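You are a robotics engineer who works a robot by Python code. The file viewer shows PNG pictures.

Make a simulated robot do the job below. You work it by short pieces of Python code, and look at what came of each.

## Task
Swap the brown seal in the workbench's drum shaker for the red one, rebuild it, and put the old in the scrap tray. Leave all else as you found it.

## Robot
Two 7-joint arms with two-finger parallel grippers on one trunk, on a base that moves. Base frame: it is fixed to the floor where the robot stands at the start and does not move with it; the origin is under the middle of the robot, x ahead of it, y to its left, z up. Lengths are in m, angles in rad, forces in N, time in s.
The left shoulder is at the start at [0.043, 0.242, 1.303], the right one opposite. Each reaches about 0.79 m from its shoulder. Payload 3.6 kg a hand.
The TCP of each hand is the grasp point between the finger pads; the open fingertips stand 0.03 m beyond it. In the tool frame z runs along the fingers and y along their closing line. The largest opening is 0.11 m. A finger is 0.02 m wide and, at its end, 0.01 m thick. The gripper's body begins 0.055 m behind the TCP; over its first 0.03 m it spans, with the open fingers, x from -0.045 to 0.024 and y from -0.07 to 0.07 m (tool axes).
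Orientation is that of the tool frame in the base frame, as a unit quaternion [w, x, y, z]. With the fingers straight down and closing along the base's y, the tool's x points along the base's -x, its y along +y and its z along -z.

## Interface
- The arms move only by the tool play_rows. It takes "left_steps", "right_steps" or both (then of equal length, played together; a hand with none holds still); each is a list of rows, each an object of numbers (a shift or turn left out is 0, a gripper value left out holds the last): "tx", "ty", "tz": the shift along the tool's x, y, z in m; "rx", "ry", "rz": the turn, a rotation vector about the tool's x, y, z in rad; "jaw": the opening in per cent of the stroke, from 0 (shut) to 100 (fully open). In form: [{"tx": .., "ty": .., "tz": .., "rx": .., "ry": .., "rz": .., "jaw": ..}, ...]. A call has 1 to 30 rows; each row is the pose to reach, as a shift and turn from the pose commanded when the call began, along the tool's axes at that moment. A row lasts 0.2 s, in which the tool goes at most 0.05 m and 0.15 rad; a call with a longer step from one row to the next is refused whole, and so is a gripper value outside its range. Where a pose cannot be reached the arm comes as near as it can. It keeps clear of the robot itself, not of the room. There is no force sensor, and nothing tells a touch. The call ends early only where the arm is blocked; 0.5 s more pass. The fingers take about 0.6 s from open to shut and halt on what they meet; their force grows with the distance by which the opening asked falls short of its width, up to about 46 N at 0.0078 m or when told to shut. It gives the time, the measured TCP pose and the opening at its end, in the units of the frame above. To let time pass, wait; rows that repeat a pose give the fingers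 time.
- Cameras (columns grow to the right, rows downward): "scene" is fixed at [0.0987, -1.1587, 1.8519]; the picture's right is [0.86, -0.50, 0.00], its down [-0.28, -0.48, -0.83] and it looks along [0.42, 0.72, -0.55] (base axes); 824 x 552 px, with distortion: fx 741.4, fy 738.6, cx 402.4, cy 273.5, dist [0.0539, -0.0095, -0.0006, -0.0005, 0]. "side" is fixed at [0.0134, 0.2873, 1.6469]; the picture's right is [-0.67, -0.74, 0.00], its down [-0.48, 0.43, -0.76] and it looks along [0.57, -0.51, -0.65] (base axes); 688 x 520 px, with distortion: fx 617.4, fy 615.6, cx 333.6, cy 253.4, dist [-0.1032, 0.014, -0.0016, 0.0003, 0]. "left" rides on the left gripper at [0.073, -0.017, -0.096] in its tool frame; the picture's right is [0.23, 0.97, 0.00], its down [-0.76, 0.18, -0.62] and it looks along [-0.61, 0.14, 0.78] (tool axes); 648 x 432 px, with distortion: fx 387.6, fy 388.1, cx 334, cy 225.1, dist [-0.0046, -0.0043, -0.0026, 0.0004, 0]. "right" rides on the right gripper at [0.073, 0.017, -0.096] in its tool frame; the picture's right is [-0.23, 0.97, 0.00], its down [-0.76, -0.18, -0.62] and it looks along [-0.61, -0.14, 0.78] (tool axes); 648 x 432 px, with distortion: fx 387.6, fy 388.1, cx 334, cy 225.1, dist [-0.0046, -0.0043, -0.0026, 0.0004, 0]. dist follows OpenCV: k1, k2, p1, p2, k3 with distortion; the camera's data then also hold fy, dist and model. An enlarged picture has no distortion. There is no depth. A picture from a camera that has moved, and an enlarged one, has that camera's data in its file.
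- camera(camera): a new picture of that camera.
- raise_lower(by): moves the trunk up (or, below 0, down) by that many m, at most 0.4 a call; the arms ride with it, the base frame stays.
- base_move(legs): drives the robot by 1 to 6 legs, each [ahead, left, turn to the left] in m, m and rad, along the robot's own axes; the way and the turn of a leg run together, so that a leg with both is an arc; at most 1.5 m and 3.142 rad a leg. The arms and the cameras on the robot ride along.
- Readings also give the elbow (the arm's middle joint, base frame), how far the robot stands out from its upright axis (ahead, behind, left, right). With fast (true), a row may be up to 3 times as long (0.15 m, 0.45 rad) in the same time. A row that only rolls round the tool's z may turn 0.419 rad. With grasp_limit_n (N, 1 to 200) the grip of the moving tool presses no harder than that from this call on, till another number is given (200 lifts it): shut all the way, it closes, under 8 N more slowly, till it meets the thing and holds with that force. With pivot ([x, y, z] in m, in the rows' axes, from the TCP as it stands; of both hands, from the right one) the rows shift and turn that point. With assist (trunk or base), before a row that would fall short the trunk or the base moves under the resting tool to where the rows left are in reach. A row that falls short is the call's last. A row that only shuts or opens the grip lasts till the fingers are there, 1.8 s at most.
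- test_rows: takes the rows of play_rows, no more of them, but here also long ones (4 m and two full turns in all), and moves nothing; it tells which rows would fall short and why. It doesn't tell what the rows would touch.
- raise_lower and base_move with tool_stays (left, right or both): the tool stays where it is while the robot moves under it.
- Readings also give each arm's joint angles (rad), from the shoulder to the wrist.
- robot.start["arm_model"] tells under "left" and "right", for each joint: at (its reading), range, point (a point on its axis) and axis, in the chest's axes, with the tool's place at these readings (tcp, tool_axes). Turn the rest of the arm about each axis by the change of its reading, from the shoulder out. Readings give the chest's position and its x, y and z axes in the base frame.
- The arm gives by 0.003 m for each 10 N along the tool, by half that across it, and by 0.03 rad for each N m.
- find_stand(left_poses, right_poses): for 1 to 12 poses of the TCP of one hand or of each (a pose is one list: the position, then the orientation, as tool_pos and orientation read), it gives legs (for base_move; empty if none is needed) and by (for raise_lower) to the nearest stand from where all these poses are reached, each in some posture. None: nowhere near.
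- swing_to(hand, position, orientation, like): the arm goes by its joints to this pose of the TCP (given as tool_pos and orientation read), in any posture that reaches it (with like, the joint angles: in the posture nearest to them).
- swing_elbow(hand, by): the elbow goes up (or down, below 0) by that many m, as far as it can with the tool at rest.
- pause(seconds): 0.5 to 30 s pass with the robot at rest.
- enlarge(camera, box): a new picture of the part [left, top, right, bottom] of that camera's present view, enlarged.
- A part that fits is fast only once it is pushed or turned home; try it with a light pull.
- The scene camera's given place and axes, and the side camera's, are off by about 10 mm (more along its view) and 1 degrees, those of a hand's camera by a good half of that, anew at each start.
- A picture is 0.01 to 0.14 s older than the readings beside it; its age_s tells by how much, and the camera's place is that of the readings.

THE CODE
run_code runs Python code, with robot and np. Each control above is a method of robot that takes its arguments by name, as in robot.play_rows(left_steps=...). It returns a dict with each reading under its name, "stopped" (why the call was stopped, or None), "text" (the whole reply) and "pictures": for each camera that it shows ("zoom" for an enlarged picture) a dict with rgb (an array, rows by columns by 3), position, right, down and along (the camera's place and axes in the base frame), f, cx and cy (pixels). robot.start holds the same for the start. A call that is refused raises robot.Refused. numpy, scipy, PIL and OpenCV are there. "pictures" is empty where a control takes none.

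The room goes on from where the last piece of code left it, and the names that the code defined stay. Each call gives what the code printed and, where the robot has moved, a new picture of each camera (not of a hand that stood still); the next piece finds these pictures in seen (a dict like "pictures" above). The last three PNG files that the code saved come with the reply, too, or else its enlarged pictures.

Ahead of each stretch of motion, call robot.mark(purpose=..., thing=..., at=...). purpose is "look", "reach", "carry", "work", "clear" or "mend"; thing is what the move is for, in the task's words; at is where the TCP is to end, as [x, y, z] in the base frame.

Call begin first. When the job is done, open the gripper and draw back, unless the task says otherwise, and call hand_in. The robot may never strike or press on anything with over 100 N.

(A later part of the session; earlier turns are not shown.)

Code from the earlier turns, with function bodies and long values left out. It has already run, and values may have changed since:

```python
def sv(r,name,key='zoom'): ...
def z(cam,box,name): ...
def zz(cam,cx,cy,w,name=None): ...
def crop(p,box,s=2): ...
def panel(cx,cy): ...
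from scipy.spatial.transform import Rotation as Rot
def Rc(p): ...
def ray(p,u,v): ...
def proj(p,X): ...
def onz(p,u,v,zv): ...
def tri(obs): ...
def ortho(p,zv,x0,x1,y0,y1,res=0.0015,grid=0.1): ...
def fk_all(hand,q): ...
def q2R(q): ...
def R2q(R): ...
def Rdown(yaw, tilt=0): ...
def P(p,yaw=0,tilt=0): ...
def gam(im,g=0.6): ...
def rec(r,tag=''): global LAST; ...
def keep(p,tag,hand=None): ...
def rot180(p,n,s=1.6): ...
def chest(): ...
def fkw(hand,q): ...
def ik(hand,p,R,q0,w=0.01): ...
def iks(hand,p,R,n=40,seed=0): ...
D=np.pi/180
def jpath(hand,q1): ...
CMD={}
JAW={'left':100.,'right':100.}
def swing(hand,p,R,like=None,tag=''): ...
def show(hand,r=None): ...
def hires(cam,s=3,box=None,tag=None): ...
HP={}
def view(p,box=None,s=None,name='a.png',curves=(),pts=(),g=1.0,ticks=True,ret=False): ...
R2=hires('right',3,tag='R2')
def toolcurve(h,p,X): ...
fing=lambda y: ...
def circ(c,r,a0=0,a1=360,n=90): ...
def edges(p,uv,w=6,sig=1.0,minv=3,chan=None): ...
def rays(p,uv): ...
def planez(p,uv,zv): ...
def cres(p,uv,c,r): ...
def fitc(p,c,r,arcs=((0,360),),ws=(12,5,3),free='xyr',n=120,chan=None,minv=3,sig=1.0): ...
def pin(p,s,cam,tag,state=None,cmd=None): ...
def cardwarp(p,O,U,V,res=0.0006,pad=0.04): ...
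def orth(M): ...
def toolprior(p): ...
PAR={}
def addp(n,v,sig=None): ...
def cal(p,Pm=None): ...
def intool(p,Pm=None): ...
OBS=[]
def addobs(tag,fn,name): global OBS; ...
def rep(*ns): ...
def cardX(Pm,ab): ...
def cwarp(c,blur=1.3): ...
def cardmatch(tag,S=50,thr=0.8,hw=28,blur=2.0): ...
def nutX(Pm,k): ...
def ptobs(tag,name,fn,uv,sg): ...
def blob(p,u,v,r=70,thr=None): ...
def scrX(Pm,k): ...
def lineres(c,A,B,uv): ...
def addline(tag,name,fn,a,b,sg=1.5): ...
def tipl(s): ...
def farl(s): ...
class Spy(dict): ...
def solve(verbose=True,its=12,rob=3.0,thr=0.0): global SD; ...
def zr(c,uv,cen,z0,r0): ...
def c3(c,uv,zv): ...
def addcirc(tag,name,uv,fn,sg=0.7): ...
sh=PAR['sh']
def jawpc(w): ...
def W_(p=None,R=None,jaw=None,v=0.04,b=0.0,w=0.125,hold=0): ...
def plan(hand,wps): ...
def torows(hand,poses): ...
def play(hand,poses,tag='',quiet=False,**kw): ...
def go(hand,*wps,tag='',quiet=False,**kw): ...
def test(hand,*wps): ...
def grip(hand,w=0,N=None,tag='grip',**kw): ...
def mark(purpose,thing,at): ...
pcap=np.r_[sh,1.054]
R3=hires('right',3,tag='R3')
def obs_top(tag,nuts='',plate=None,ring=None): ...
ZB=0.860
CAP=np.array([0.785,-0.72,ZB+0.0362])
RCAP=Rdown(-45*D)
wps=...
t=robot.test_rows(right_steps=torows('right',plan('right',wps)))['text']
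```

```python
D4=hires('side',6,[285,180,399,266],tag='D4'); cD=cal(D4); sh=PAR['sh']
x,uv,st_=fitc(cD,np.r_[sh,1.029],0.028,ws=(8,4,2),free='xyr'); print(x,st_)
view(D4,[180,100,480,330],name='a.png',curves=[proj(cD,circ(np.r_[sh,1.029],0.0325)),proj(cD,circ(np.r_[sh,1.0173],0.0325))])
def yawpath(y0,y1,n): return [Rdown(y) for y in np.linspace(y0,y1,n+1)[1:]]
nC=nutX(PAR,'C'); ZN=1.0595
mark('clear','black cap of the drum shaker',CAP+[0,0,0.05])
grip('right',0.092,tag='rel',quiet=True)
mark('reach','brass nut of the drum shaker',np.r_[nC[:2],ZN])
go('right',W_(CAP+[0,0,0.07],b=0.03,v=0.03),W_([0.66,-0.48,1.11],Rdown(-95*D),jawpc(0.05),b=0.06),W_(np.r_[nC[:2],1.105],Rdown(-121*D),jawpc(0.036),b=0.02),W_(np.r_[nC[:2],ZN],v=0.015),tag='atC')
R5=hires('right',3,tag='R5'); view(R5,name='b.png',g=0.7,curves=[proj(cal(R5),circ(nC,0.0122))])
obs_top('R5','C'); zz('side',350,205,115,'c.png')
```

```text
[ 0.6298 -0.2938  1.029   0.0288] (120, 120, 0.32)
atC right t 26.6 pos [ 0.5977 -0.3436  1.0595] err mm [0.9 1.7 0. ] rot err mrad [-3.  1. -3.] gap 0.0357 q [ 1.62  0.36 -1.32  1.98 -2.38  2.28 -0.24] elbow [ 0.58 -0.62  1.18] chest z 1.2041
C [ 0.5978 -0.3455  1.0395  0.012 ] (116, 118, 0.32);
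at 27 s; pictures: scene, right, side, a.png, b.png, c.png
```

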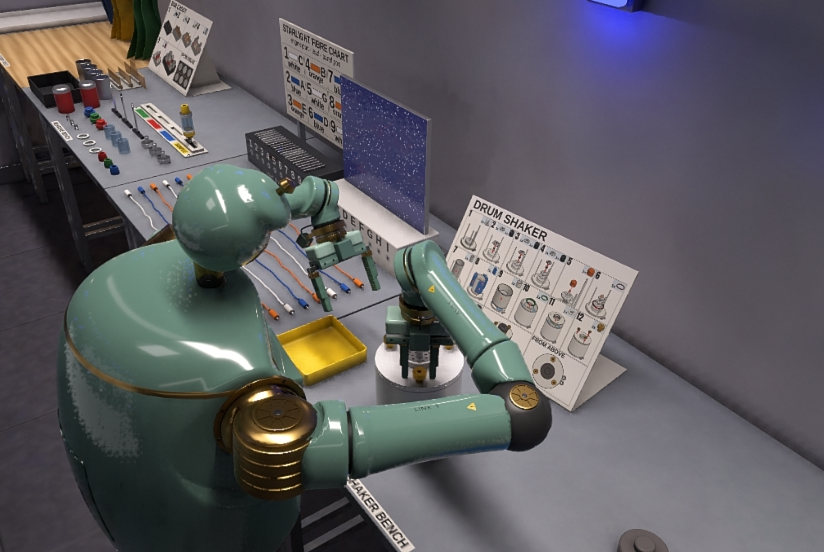

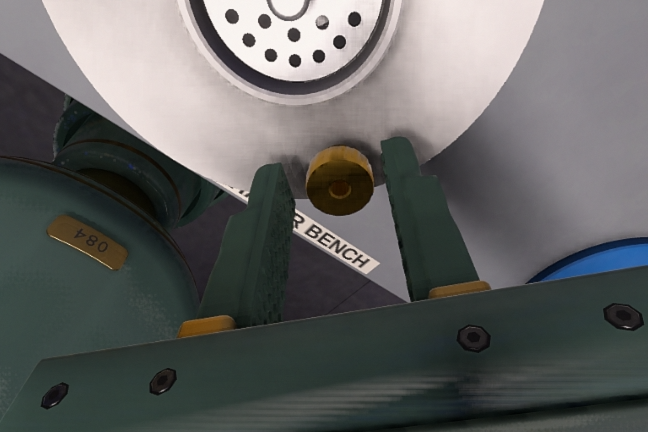

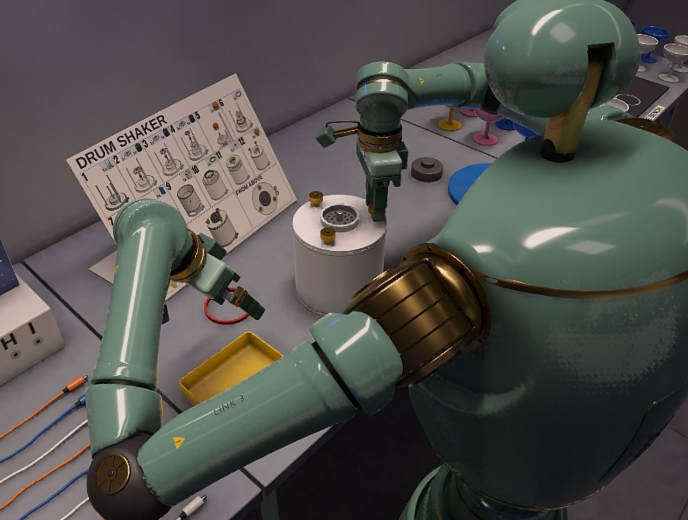

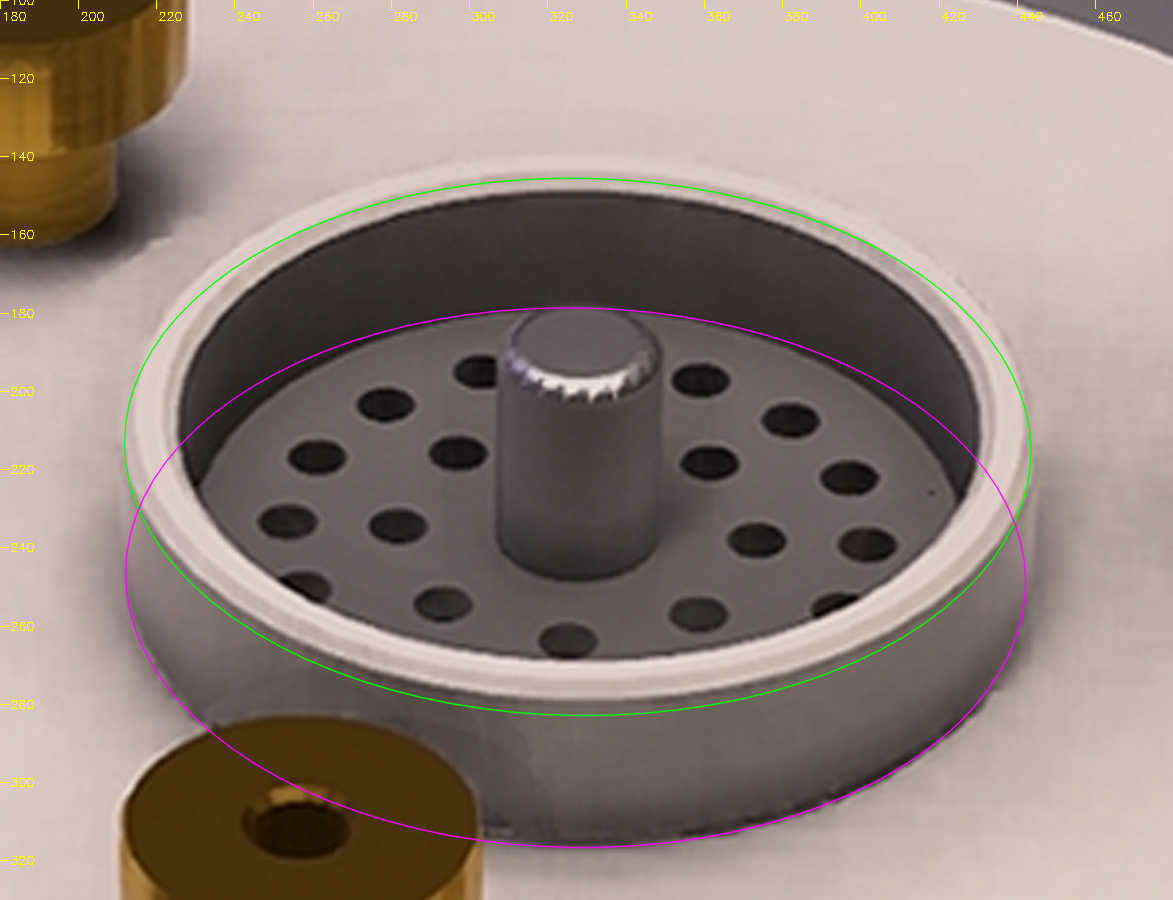

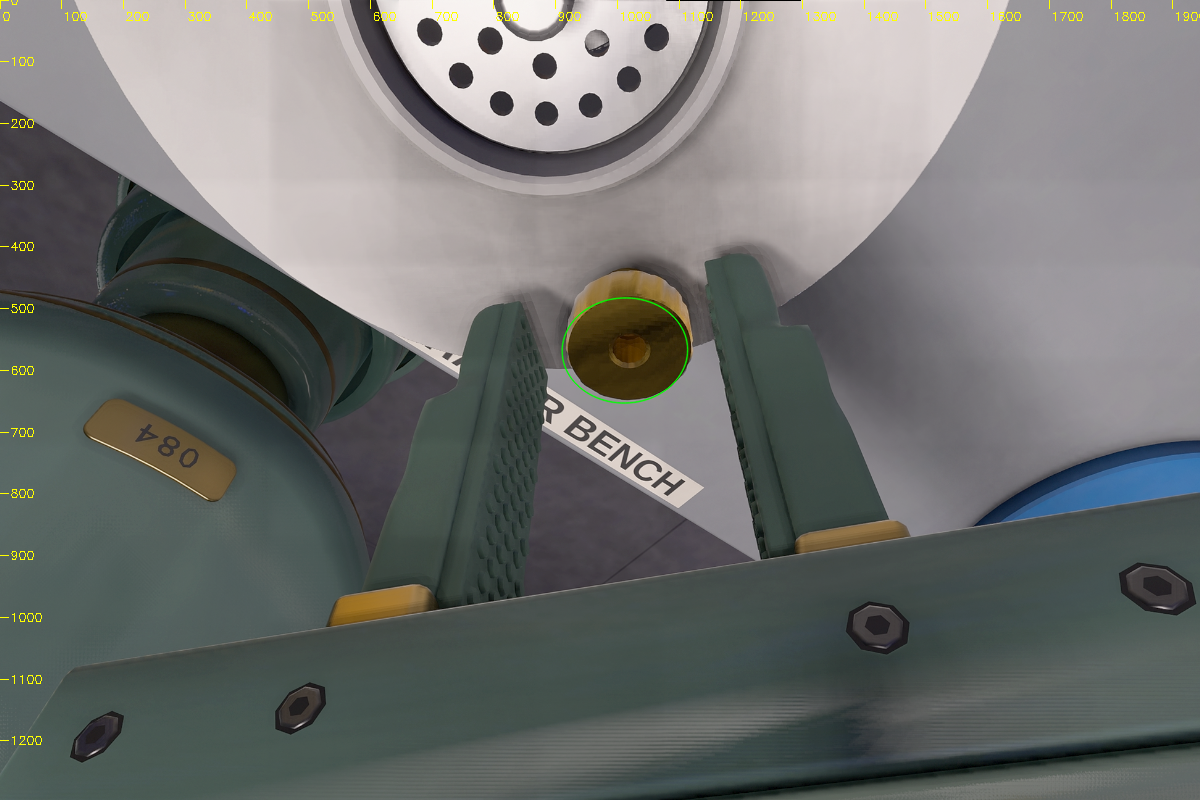

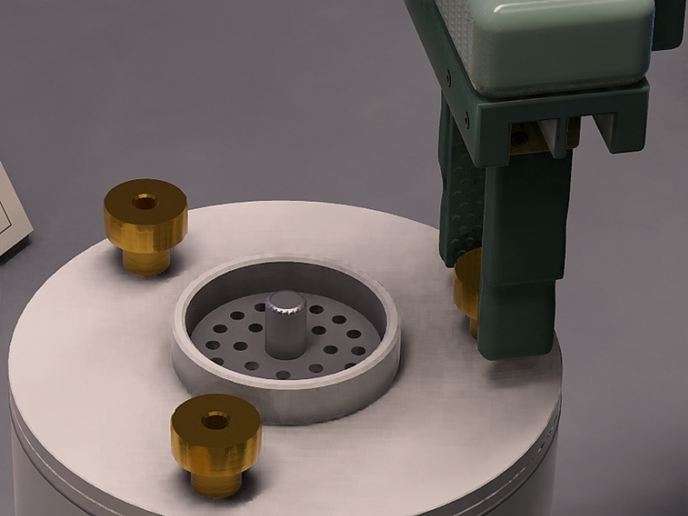

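```python
def quick(cam,box,s=3): return hires(cam,s,box)
def nut_in_tool(z0=0.02,xy=(0,0),name=None,ws=(14,5,3,2)):
    p=quick('right',[250,110,430,230],3.6); c=intool(p)
    x,uv,st_=fitc(c,np.r_[xy,z0],0.0035,ws=ws,free='xy')   # the hole first
    x,uv,st_=fitc(c,x[:3],0.012,ws=(5,3,2),free='xyz')
    if name: view(p,curves=[proj(c,circ(x[:3],x[3]))],pts=[uv],name=name,g=0.7,s=1.3)
    return (x[:3]*1000).round(1),st_
def roll(hand,ang,dz=0.0,jaw=None,tag='roll',step=0.36,quiet=False,**kw):
    # ang>0: anticlockwise seen from above
    p0,R0=CMD[hand]; n=int(np.ceil(abs(ang)/step)); st=np.ones(n+1); st[0]=st[-1]=0.5; fr=np.cumsum(st)/st.sum()
    ps=[(p0+[0,0,dz*f],Rot.from_euler('z',ang*f).as_matrix()@R0,JAW[hand] if jaw is None else jaw) for f in fr]
    return play(hand,ps,tag,quiet,**kw)
def side_state(name=None):
    p=hires('side',6,[285,180,399,266]); c=cal(p); out={}
    x,uv,st_=fitc(c,np.r_[PAR['sh'],PAR['plate'][0]],PAR['plate'][1],ws=(8,3,2),free='xy'); out['plate']=((x[:2]-PAR['sh'])*1000).round(1)
    for k in 'ABC':
        try:
            x,uv,st_=fitc(c,nutX(PAR,k),0.012,ws=(8,3,2),free='xy')
            if st_[0]>70: out[k]=((x[:2]-nutX(PAR,k)[:2])*1000).round(1)
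        except Exception: pass
    if name: view(p,name=name,s=1.5,g=0.8)
    return out
print(nut_in_tool(), side_state())
mark('work','brass nut of the drum shaker',CMD['right'][0])
grip('right',0,N=30); print(nut_in_tool(name='a.png'))
roll('right',2.58,dz=0.0005); print(nut_in_tool(name='b.png'), side_state('c.png'))
```

```text
(array([-1. ,  1.2, 20.4]), (107, 109, 0.29)) {'plate': array([-0.1, -0. ]), 'A': array([ 0.1, -0. ]), 'B': array([-0.1, -0. ])}
grip right t 27.5 pos [ 0.598  -0.3453  1.0602] err mm [ 1.2 -0.   0.7] rot err mrad [-3.  1.  4.] gap 0.0241 q [ 1.62  0.36 -1.32  1.98 -2.38  2.28 -0.25] elbow [ 0.57 -0.62  1.18] chest z 1.2041
(array([-0.7, -0.1, 20.3]), (94, 101, 0.35))
roll right t 29.7 pos [ 0.5956 -0.3468  1.0602] err mm [-1.2 -1.5  0.2] rot err mrad [1. 4. 2.] gap 0.0241 q [ 1.88  0.39 -1.6   1.98 -1.99  1.86 -2.62] elbow [ 0.57 -0.64  1.26] chest z 1.2046
(array([-0.6, -0.1, 20. ]), (87, 95, 0.31)) {'plate': array([-0.1, -0.1]), 'A': array([ 0.1, -0. ]), 'B': array([-0.1, -0.1])}
at 30 s; pictures: scene, right, side, a.png, b.png, c.png
```

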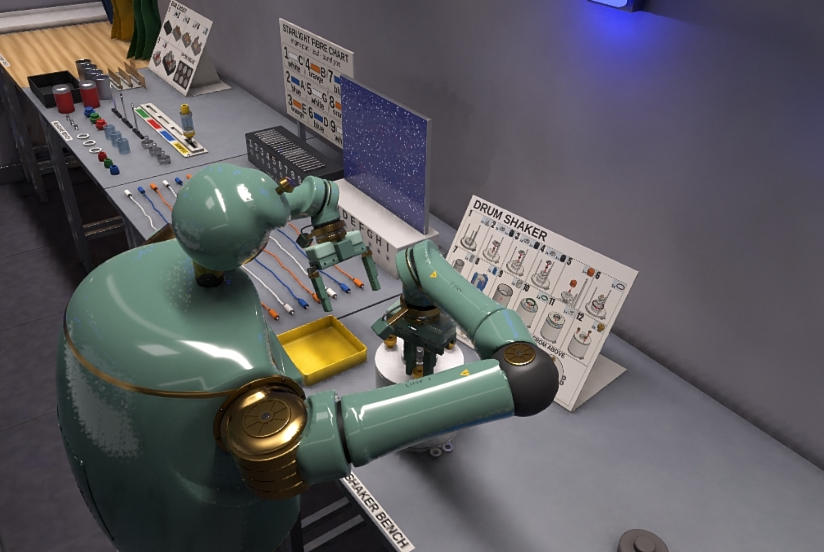

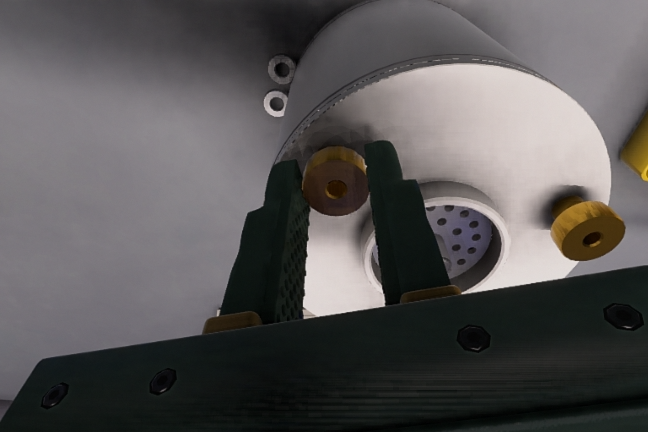

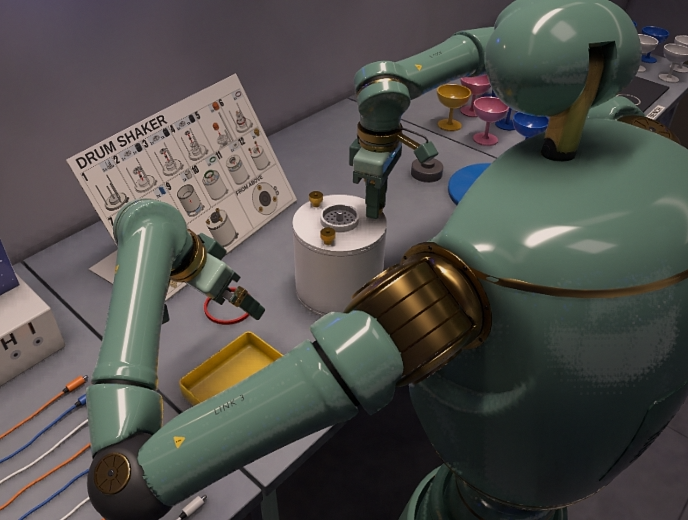

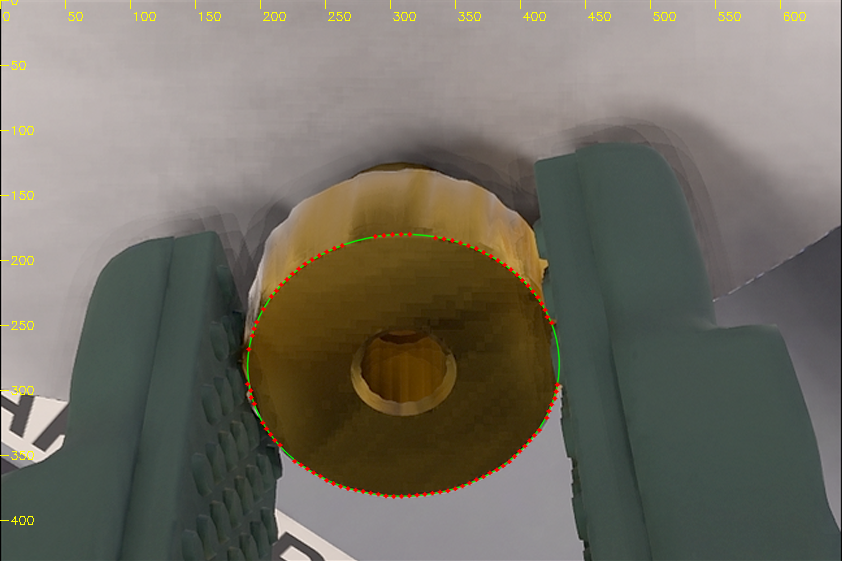

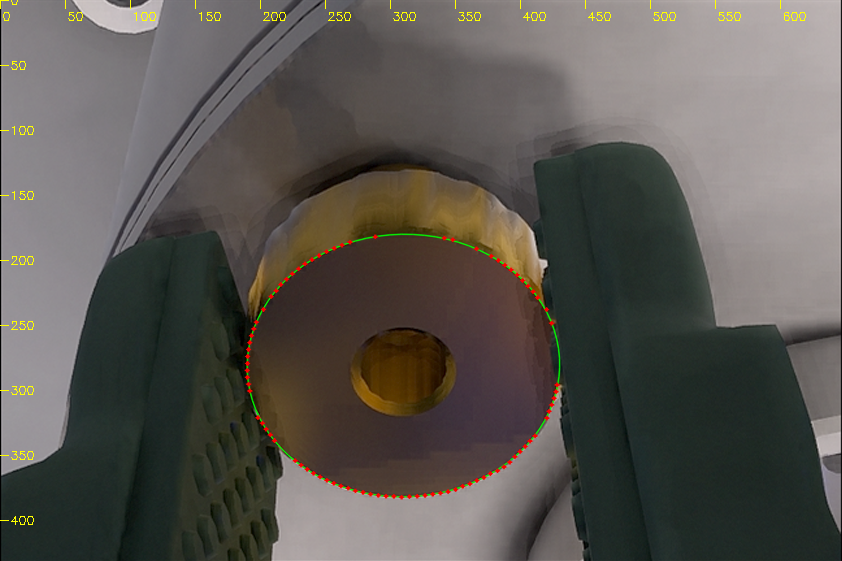

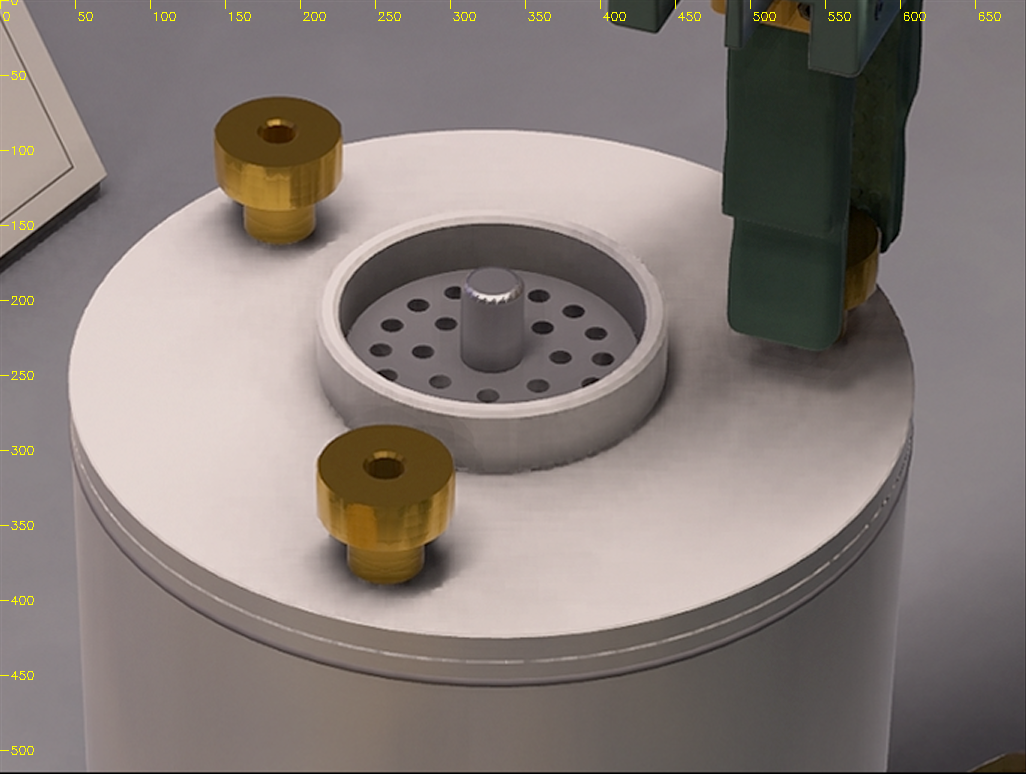

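```python
def locate(tag,nuts='',plate=None,neck=None,extra=()):
    obs_top(tag,nuts,plate)
    solve(verbose=False,its=4); c=cal(HP[tag]); print('\n tool-cmd mm',((c['tool'][0]-HP[tag]['cmd'][HP[tag]['cam']][0])*1000).round(1),'rot',(Rot.from_matrix(c['tool'][1]@HP[tag]['cmd'][HP[tag]['cam']][1].T).as_rotvec()*1000).round(0)); return c
obs_top('R5','',[(170,205),(-85,-40)])
R6=hires('right',3,tag='R6'); c=locate('R6','A',[(95,250)])
x,uv,st_=fitc(c,nutX(PAR,'C')+[0,0,0.001],0.012,ws=(6,3,2),free='xyz'); print('nutC',x,x[:3]-nutX(PAR,'C'),st_)
rep('he_right','sh','znut','nutr'); zz('scene',420,368,140,'a.png')
go('right',W_(CMD['right'][0]+[0,0,0.003],v=0.0015),tag='pull'); print(nut_in_tool(name='b.png'),side_state()); zz('scene',420,368,140,'c.png')
```

```text
plate [ 0.6286 -0.2921  1.0173  0.0798] (14, 14, 0.22); A [ 0.5967 -0.2387  1.0395  0.0121] (102, 105, 0.24); plate [ 0.6278 -0.292   1.0173  0.0795] (43, 44, 0.25); 
 tool-cmd mm [ 0.1 -0.9  0.3] rot [ 0.  4. -1.]
nutC [ 0.5975 -0.3459  1.0402  0.012 ] [ 0.0004 -0.0004  0.0011] (94, 99, 0.31)
he_right [ 1.7 -1.4 -1.  -8.7 -3.4  0.6] +- [0.3 0.1 0.6 0.7 1.1 1.1]
sh [ 628.5 -292.2] +- [0.3 0.3]
znut [1039.1] +- [0.6]
nutr [12.1] +- [0.]
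pull right t 30.4 pos [ 0.5968 -0.3448  1.0608] err mm [ 0.   0.5 -2.2] rot err mrad [-1.  4. -0.] gap 0.0241 q [ 1.88  0.39 -1.6   1.98 -1.99  1.87 -2.62] elbow [ 0.57 -0.63  1.26] chest z 1.2046
(array([ 1.3,  0.3, 17.4]), (70, 80, 0.54)) {'plate': array([0.4, 0.2]), 'A': array([0.9, 0.1]), 'B': array([ 0.5, -0.1])}
at 30 s; pictures: scene, side, a.png, b.png, c.png
```

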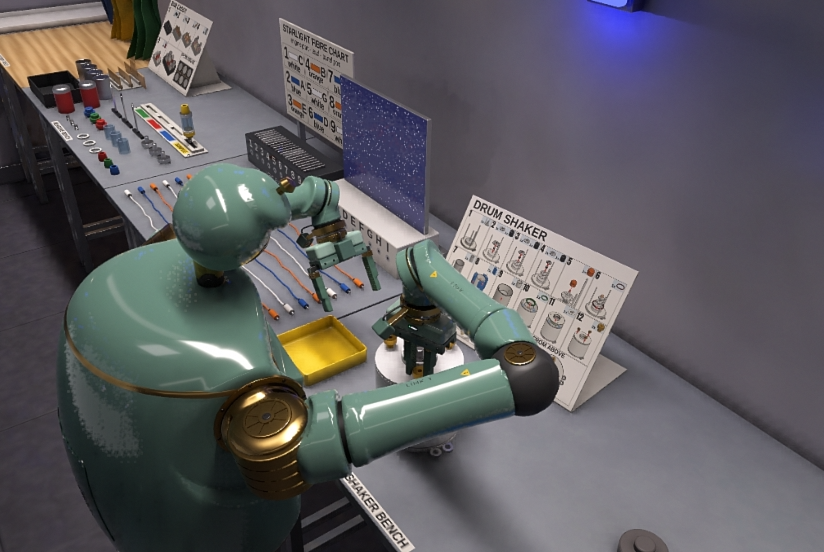

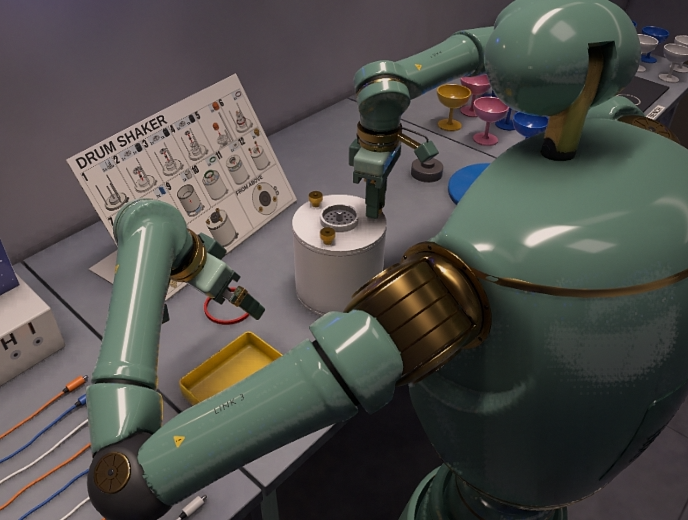

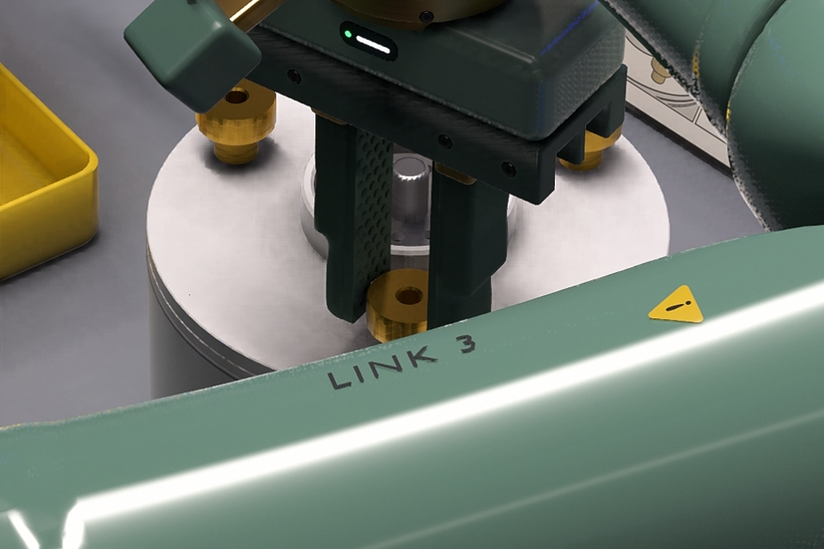

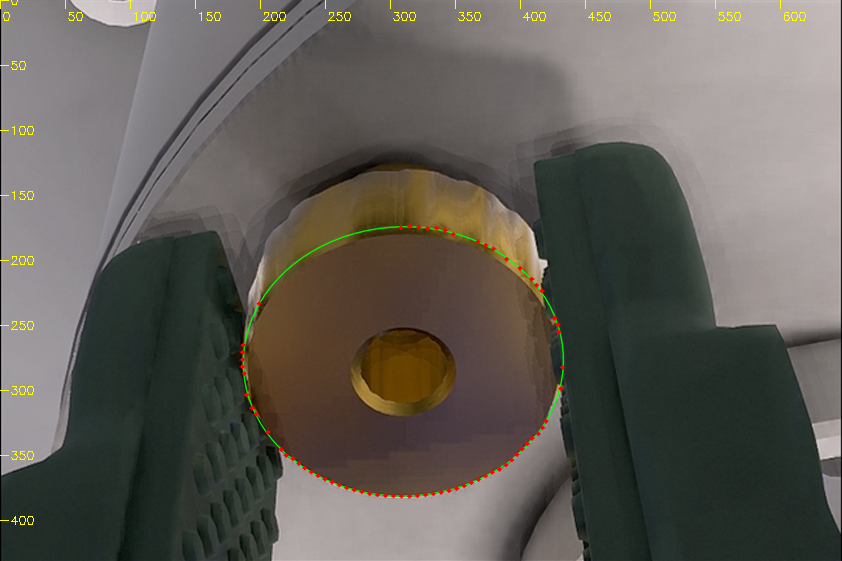

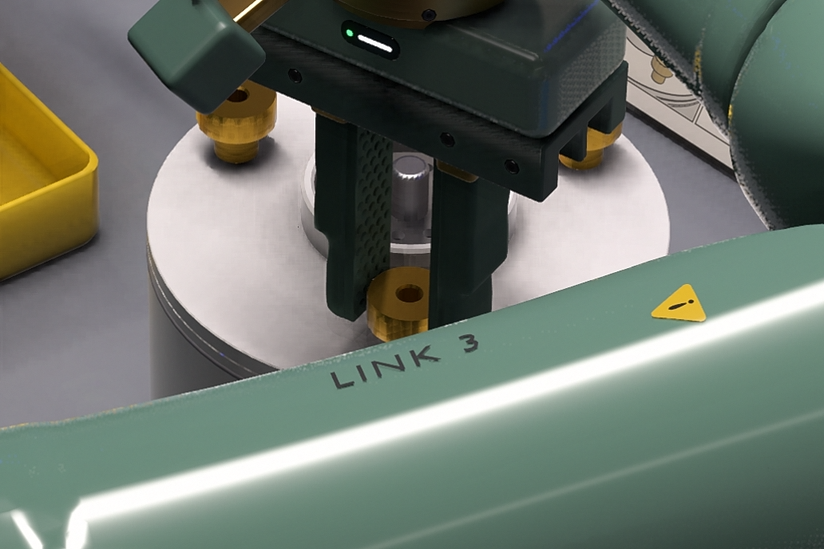

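```python
pN=np.r_[nutX(PAR,'C')[:2],1.0612]
go('right',W_(pN,v=0.002),quiet=True)
grip('right',0.033,quiet=True)
roll('right',-5.2,tag='back'); print(nut_in_tool(),side_state('a.png'))
```

```text
back right t 35.4 pos [ 0.5974 -0.3447  1.0627] err mm [0.3 0.8 1.5] rot err mrad [-1. -1. -0.] gap 0.0327 q [ 1.59  0.36 -1.29  1.98 -2.43  2.33  2.34] elbow [ 0.58 -0.62  1.18] chest z 1.2037
(array([-0.3, -0.4, 20.8]), (110, 113, 0.24)) {'plate': array([-0.1, -0. ]), 'A': array([ 0.5, -0.3]), 'B': array([ 0.1, -0.4]), 'C': array([ 0.7, -0.6])}
at 35 s; pictures: scene, right, side, a.png
```

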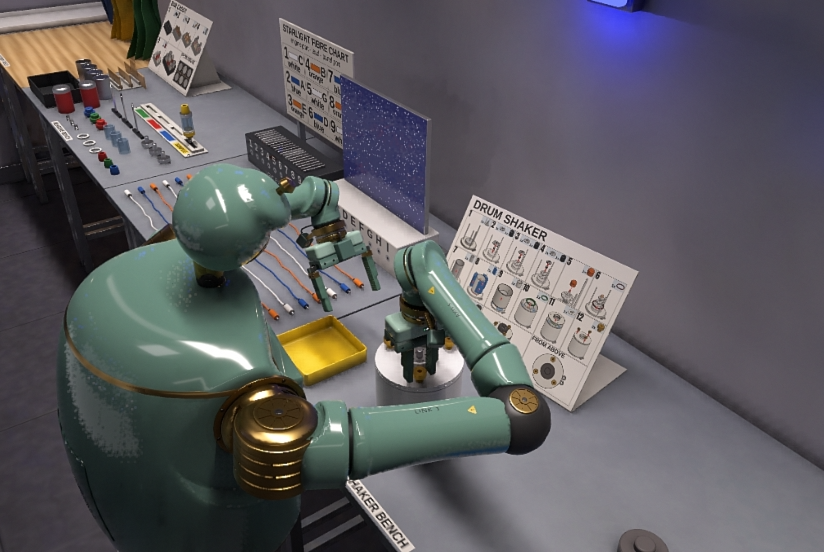

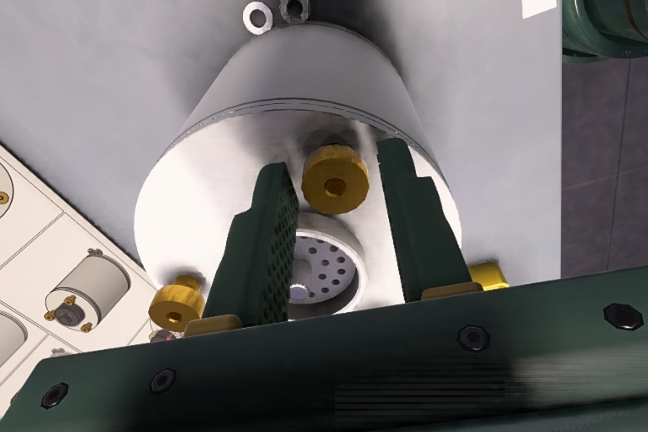

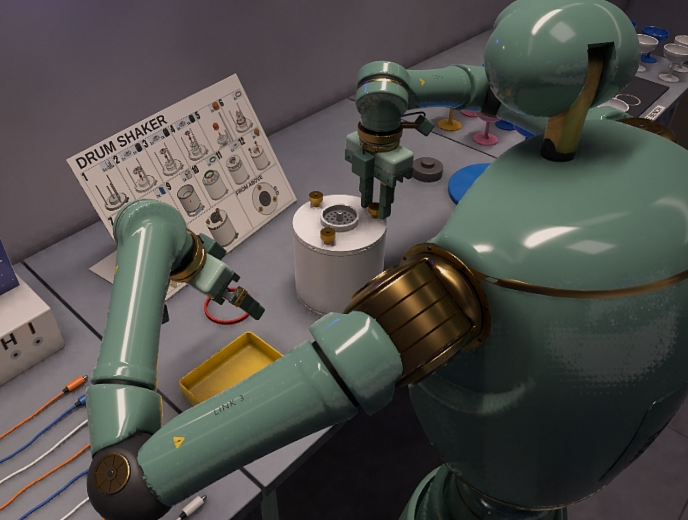

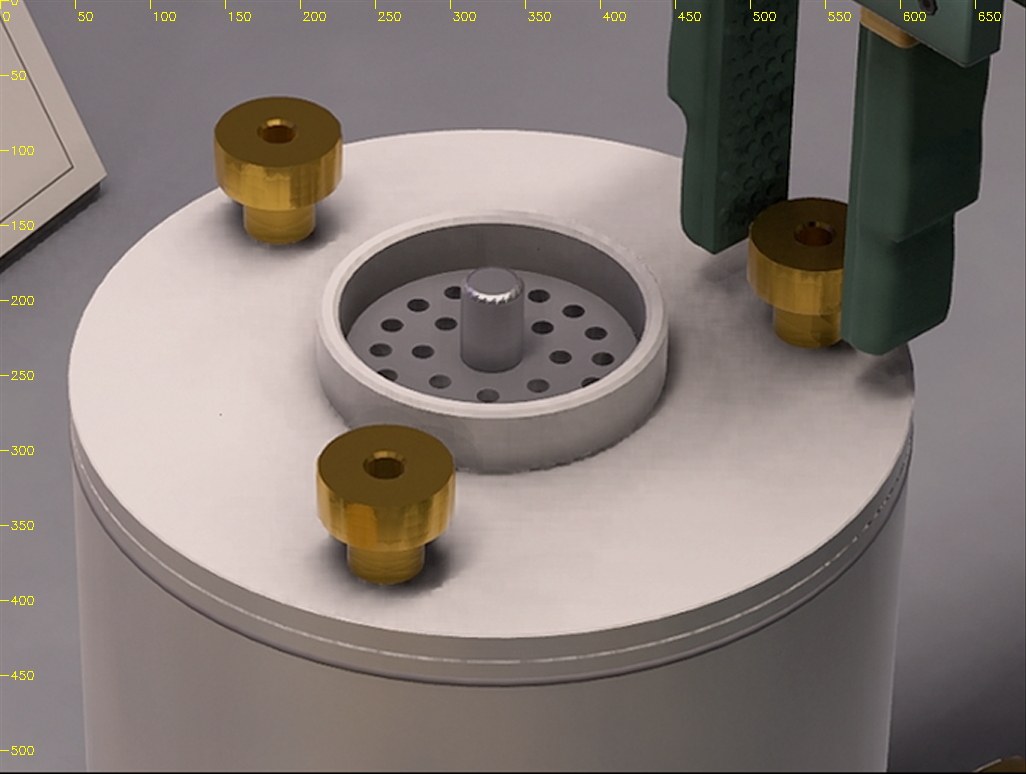

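```python
R7=hires('right',3,tag='R7'); cardmatch('R7',S=10,thr=0.85); c=locate('R7','B',[(160,330)])
x,uv,st_=fitc(c,nutX(PAR,'C')+[0,0,0.001],0.0121,ws=(6,3,2),free='xyz'); print('nutC',x[:3]-nutX(PAR,'C'),st_)
grip('right',0,N=30,quiet=True)
roll('right',5.4,dz=0.0022)
R8=hires('right',3,tag='R8'); c=locate('R8','A',[(95,250)])
x,uv,st_=fitc(c,nutX(PAR,'C')+[0,0,0.002],0.0121,ws=(6,3,2),free='xyz'); print('nutC',x[:3]-nutX(PAR,'C'),st_); print(side_state('a.png')); zz('scene',420,368,140,'c.png')
```

```text
R7 13; B [ 0.6911 -0.2918  1.0391  0.0124] (24, 32, 0.59); plate [ 0.6282 -0.2934  1.0172  0.0791] (22, 33, 0.47); 
 tool-cmd mm [0.2 1.1 0.3] rot [-3.  0. -4.]
nutC [0.0006 0.0023 0.0002] (110, 113, 0.22)
roll right t 40.1 pos [ 0.5978 -0.3467  1.0605] err mm [ 0.7 -1.2 -2.9] rot err mrad [-1.  4.  3.] gap 0.024 q [ 2.06  0.37 -1.8   1.98 -1.78  1.62 -2.76] elbow [ 0.56 -0.63  1.3 ] chest z 1.2064
A [ 0.5972 -0.2388  1.0393  0.012 ] (68, 70, 0.19); plate [ 0.6283 -0.292   1.0171  0.0794] (43, 43, 0.2); 
 tool-cmd mm [ 0.5 -0.7 -1. ] rot [-1.  3. -0.]
nutC [ 0.0011 -0.0003  0.0011] (96, 102, 0.36)
{'plate': array([-0.1, -0.1]), 'A': array([ 0.4, -0.1]), 'B': array([-0.1, -0.2])}
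at 40 s; pictures: scene, right, side, a.png, c.png
```

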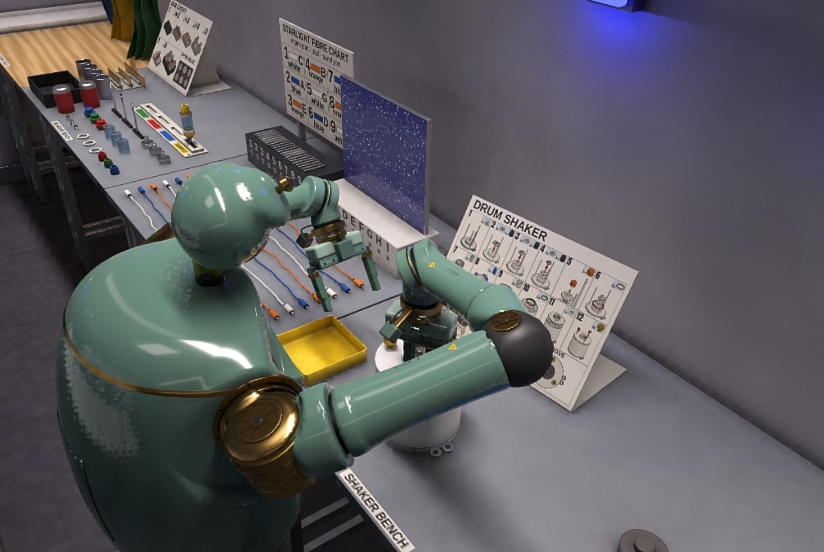

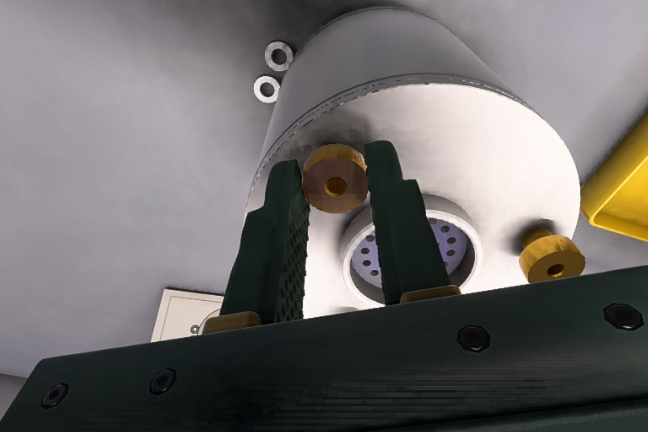

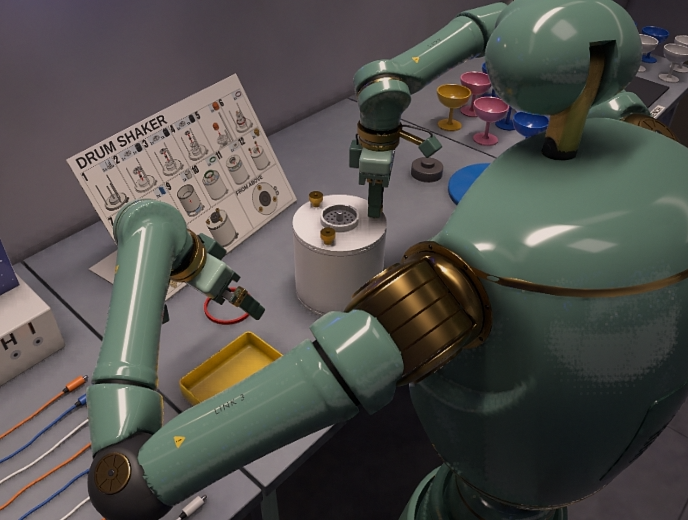

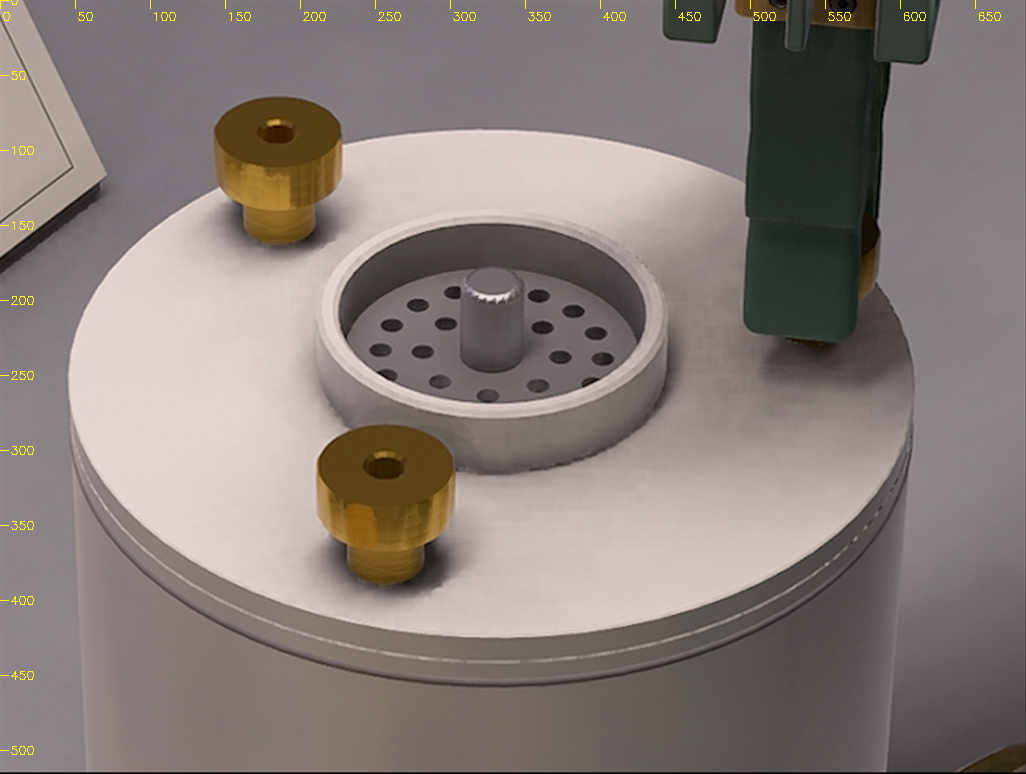

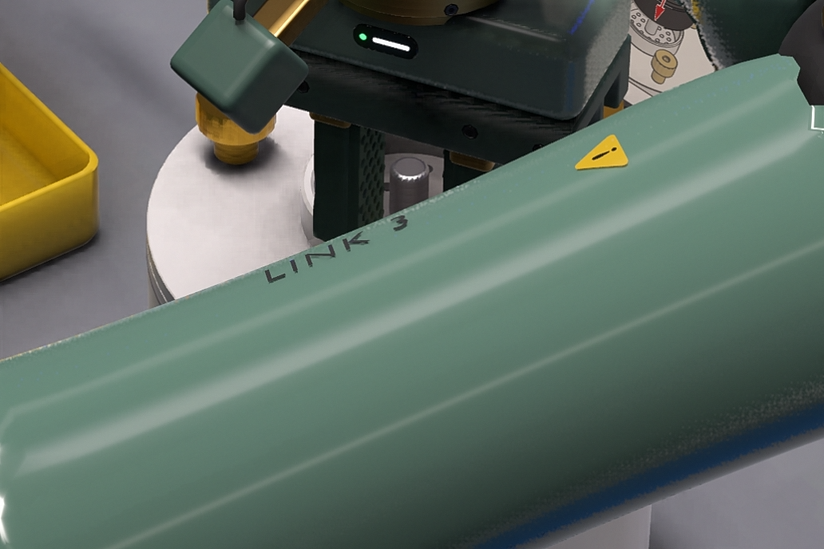

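```python
OBS=[o for o in OBS if not(o[0]=='R7' and o[2]!='card')]
c=cal(R7); x,uv,st_=fitc(c,nutX(PAR,'C')+[0,0,0.0005],0.0121,ws=(12,6,3,2),free='xyz'); addcirc('R7','nutC',uv,lambda Pm:(nutX(Pm,'C')+[0,0,0.0004],Pm['nutr'][0]),1.0)
solve(verbose=False,its=4); obs_top('R7','B',[(170,330)]); solve(thr=1.0,its=6); rep('he_right','sh','znut','n_R7','n_R8','n_R6')
def side_nut(k,name=None):
    # rise of nut k in mm, from its hole in the side camera
    p=hires('side',6,[285,180,399,266]); c=cal(p); X=nutX(PAR,k)
    x,uv,st_=fitc(c,X+[0,0,0.0015],0.0121,arcs=[(-100,110)],ws=(9,4,2),free='z')
    if name: u=proj(c,X)[0]; view(p,[u[0]-90,u[1]-60,u[0]+90,u[1]+100],s=3,name=name,g=0.7,curves=[proj(c,circ(X,0.0121))],pts=[uv])
    return round((x[2]-X[2])*1000,2),st_
def unscrew_stroke(k,z0,back=5.7,fwd=5.7,dz=0.0022):
    grip('right',0.033,quiet=True)
    p=np.r_[nutX(PAR,k)[:2],z0]; p0,R0=CMD['right']
    roll('right',-back,dz=z0-p0[2],tag='back'); print('rise',side_nut(k,'a.png'))
    grip('right',0,N=30,quiet=True); roll('right',fwd,dz=dz)
unscrew_stroke('C',1.0615)
R9=hires('right',3,tag='R9'); c=locate('R9','A',[(95,250)])
x,uv,st_=fitc(c,nutX(PAR,'C')+[0,0,0.002],0.0121,ws=(6,3,2),free='xyz'); print('nutC',x[:3]-nutX(PAR,'C'),st_)
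```

```text
B [ 0.6907 -0.2925  1.0393  0.0121] (74, 76, 0.37); plate [ 0.6284 -0.2924  1.0175  0.0796] (45, 45, 0.24); res [('R2', 'nutC', 1.6), ('Sz', 'nutB', 1.1)]
he_right [ 1.7 -1.3 -1.  -8.5 -2.7  1. ] +- [0.3 0.1 0.6 0.6 0.9 1.1]
sh [ 628.5 -292. ] +- [0.3 0.2]
znut [1039.4] +- [0.6]
n_R7 [-0.5 -0.6 -0.8  0.4 -1.1  0.2] +- [0.3 0.3 0.3 1.  0.8 0.8]
n_R8 [ 0.2 -0.1  0.5  0.3  1.  -2.4] +- [0.3 0.3 0.3 1.2 1.2 1.2]
n_R6 [ 0.5 -0.1  0.4  0.1  0.6 -2.1] +- [0.3 0.3 0.3 1.2 1.2 1.2]
back right t 44.7 pos [ 0.5968 -0.3446  1.0622] err mm [-0.3  0.9  0.7] rot err mrad [ 4.  5. -2.] gap 0.0329 q [ 1.57  0.35 -1.26  1.98 -2.47  2.36  2.61] elbow [ 0.58 -0.62  1.17] chest z 1.2064
rise (np.float64(1.62), (31, 32, 0.38))
roll right t 49.4 pos [ 0.5967 -0.3449  1.0627] err mm [-0.4  0.6 -1. ] rot err mrad [-1.  4. -4.] gap 0.0237 q [ 2.07  0.37 -1.79  1.98 -1.77  1.63 -2.76] elbow [ 0.56 -0.63  1.3 ] chest z 1.2041
A [ 0.5977 -0.2377  1.0394  0.0121] (63, 65, 0.28); plate [ 0.6285 -0.2915  1.0174  0.0797] (43, 43, 0.2); 
 tool-cmd mm [ 0.2 -0.1 -0.9] rot [-2.  4. -4.]
nutC [ 0.0009 -0.      0.0018] (93, 99, 0.36)
at 49 s; pictures: scene, side, a.png
```

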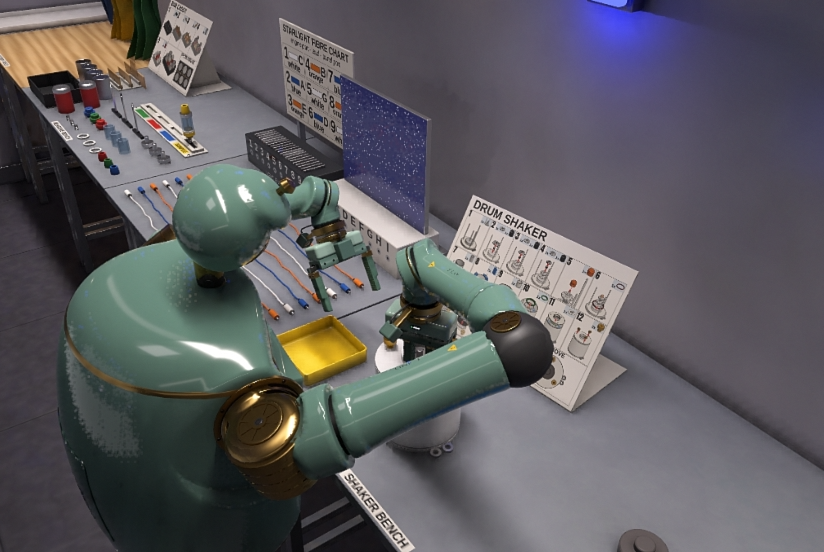

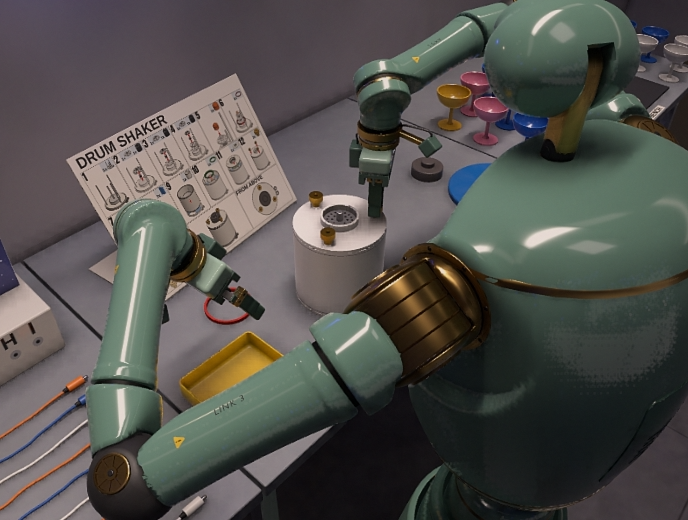

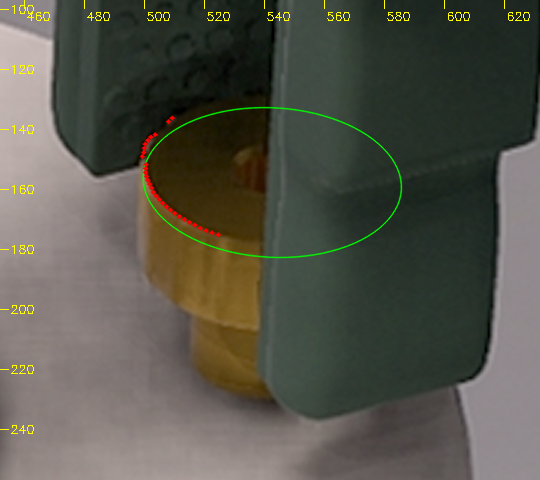

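```python
c=cal(R3); X=nutX(PAR,'A'); u=proj(c,X)[0]
view(R3,[u[0]-70,u[1]-70,u[0]+70,u[1]+70],s=5,g=0.8,name='a.png',pts=[proj(c,[np.r_[X[:2],z_] for z_ in (1.0174,1.020,1.0225,1.025,1.0275,1.03)])])
c=cal(R2); u=proj(c,X)[0]
view(R2,[u[0]-55,u[1]-55,u[0]+55,u[1]+55],s=6,g=0.8,name='b.png',pts=[proj(c,[np.r_[X[:2],z_] for z_ in (1.0174,1.020,1.0225,1.025,1.0275,1.03)])])
X=nutX(PAR,'C'); u=proj(c,X)[0]
view(R2,[u[0]-55,u[1]-55,u[0]+55,u[1]+55],s=6,g=0.5,name='c.png',pts=[proj(c,[np.r_[X[:2],z_] for z_ in (1.0174,1.020,1.0225,1.025,1.0275,1.03)])])
```

```text
at 49 s; pictures: a.png, b.png, c.png
```

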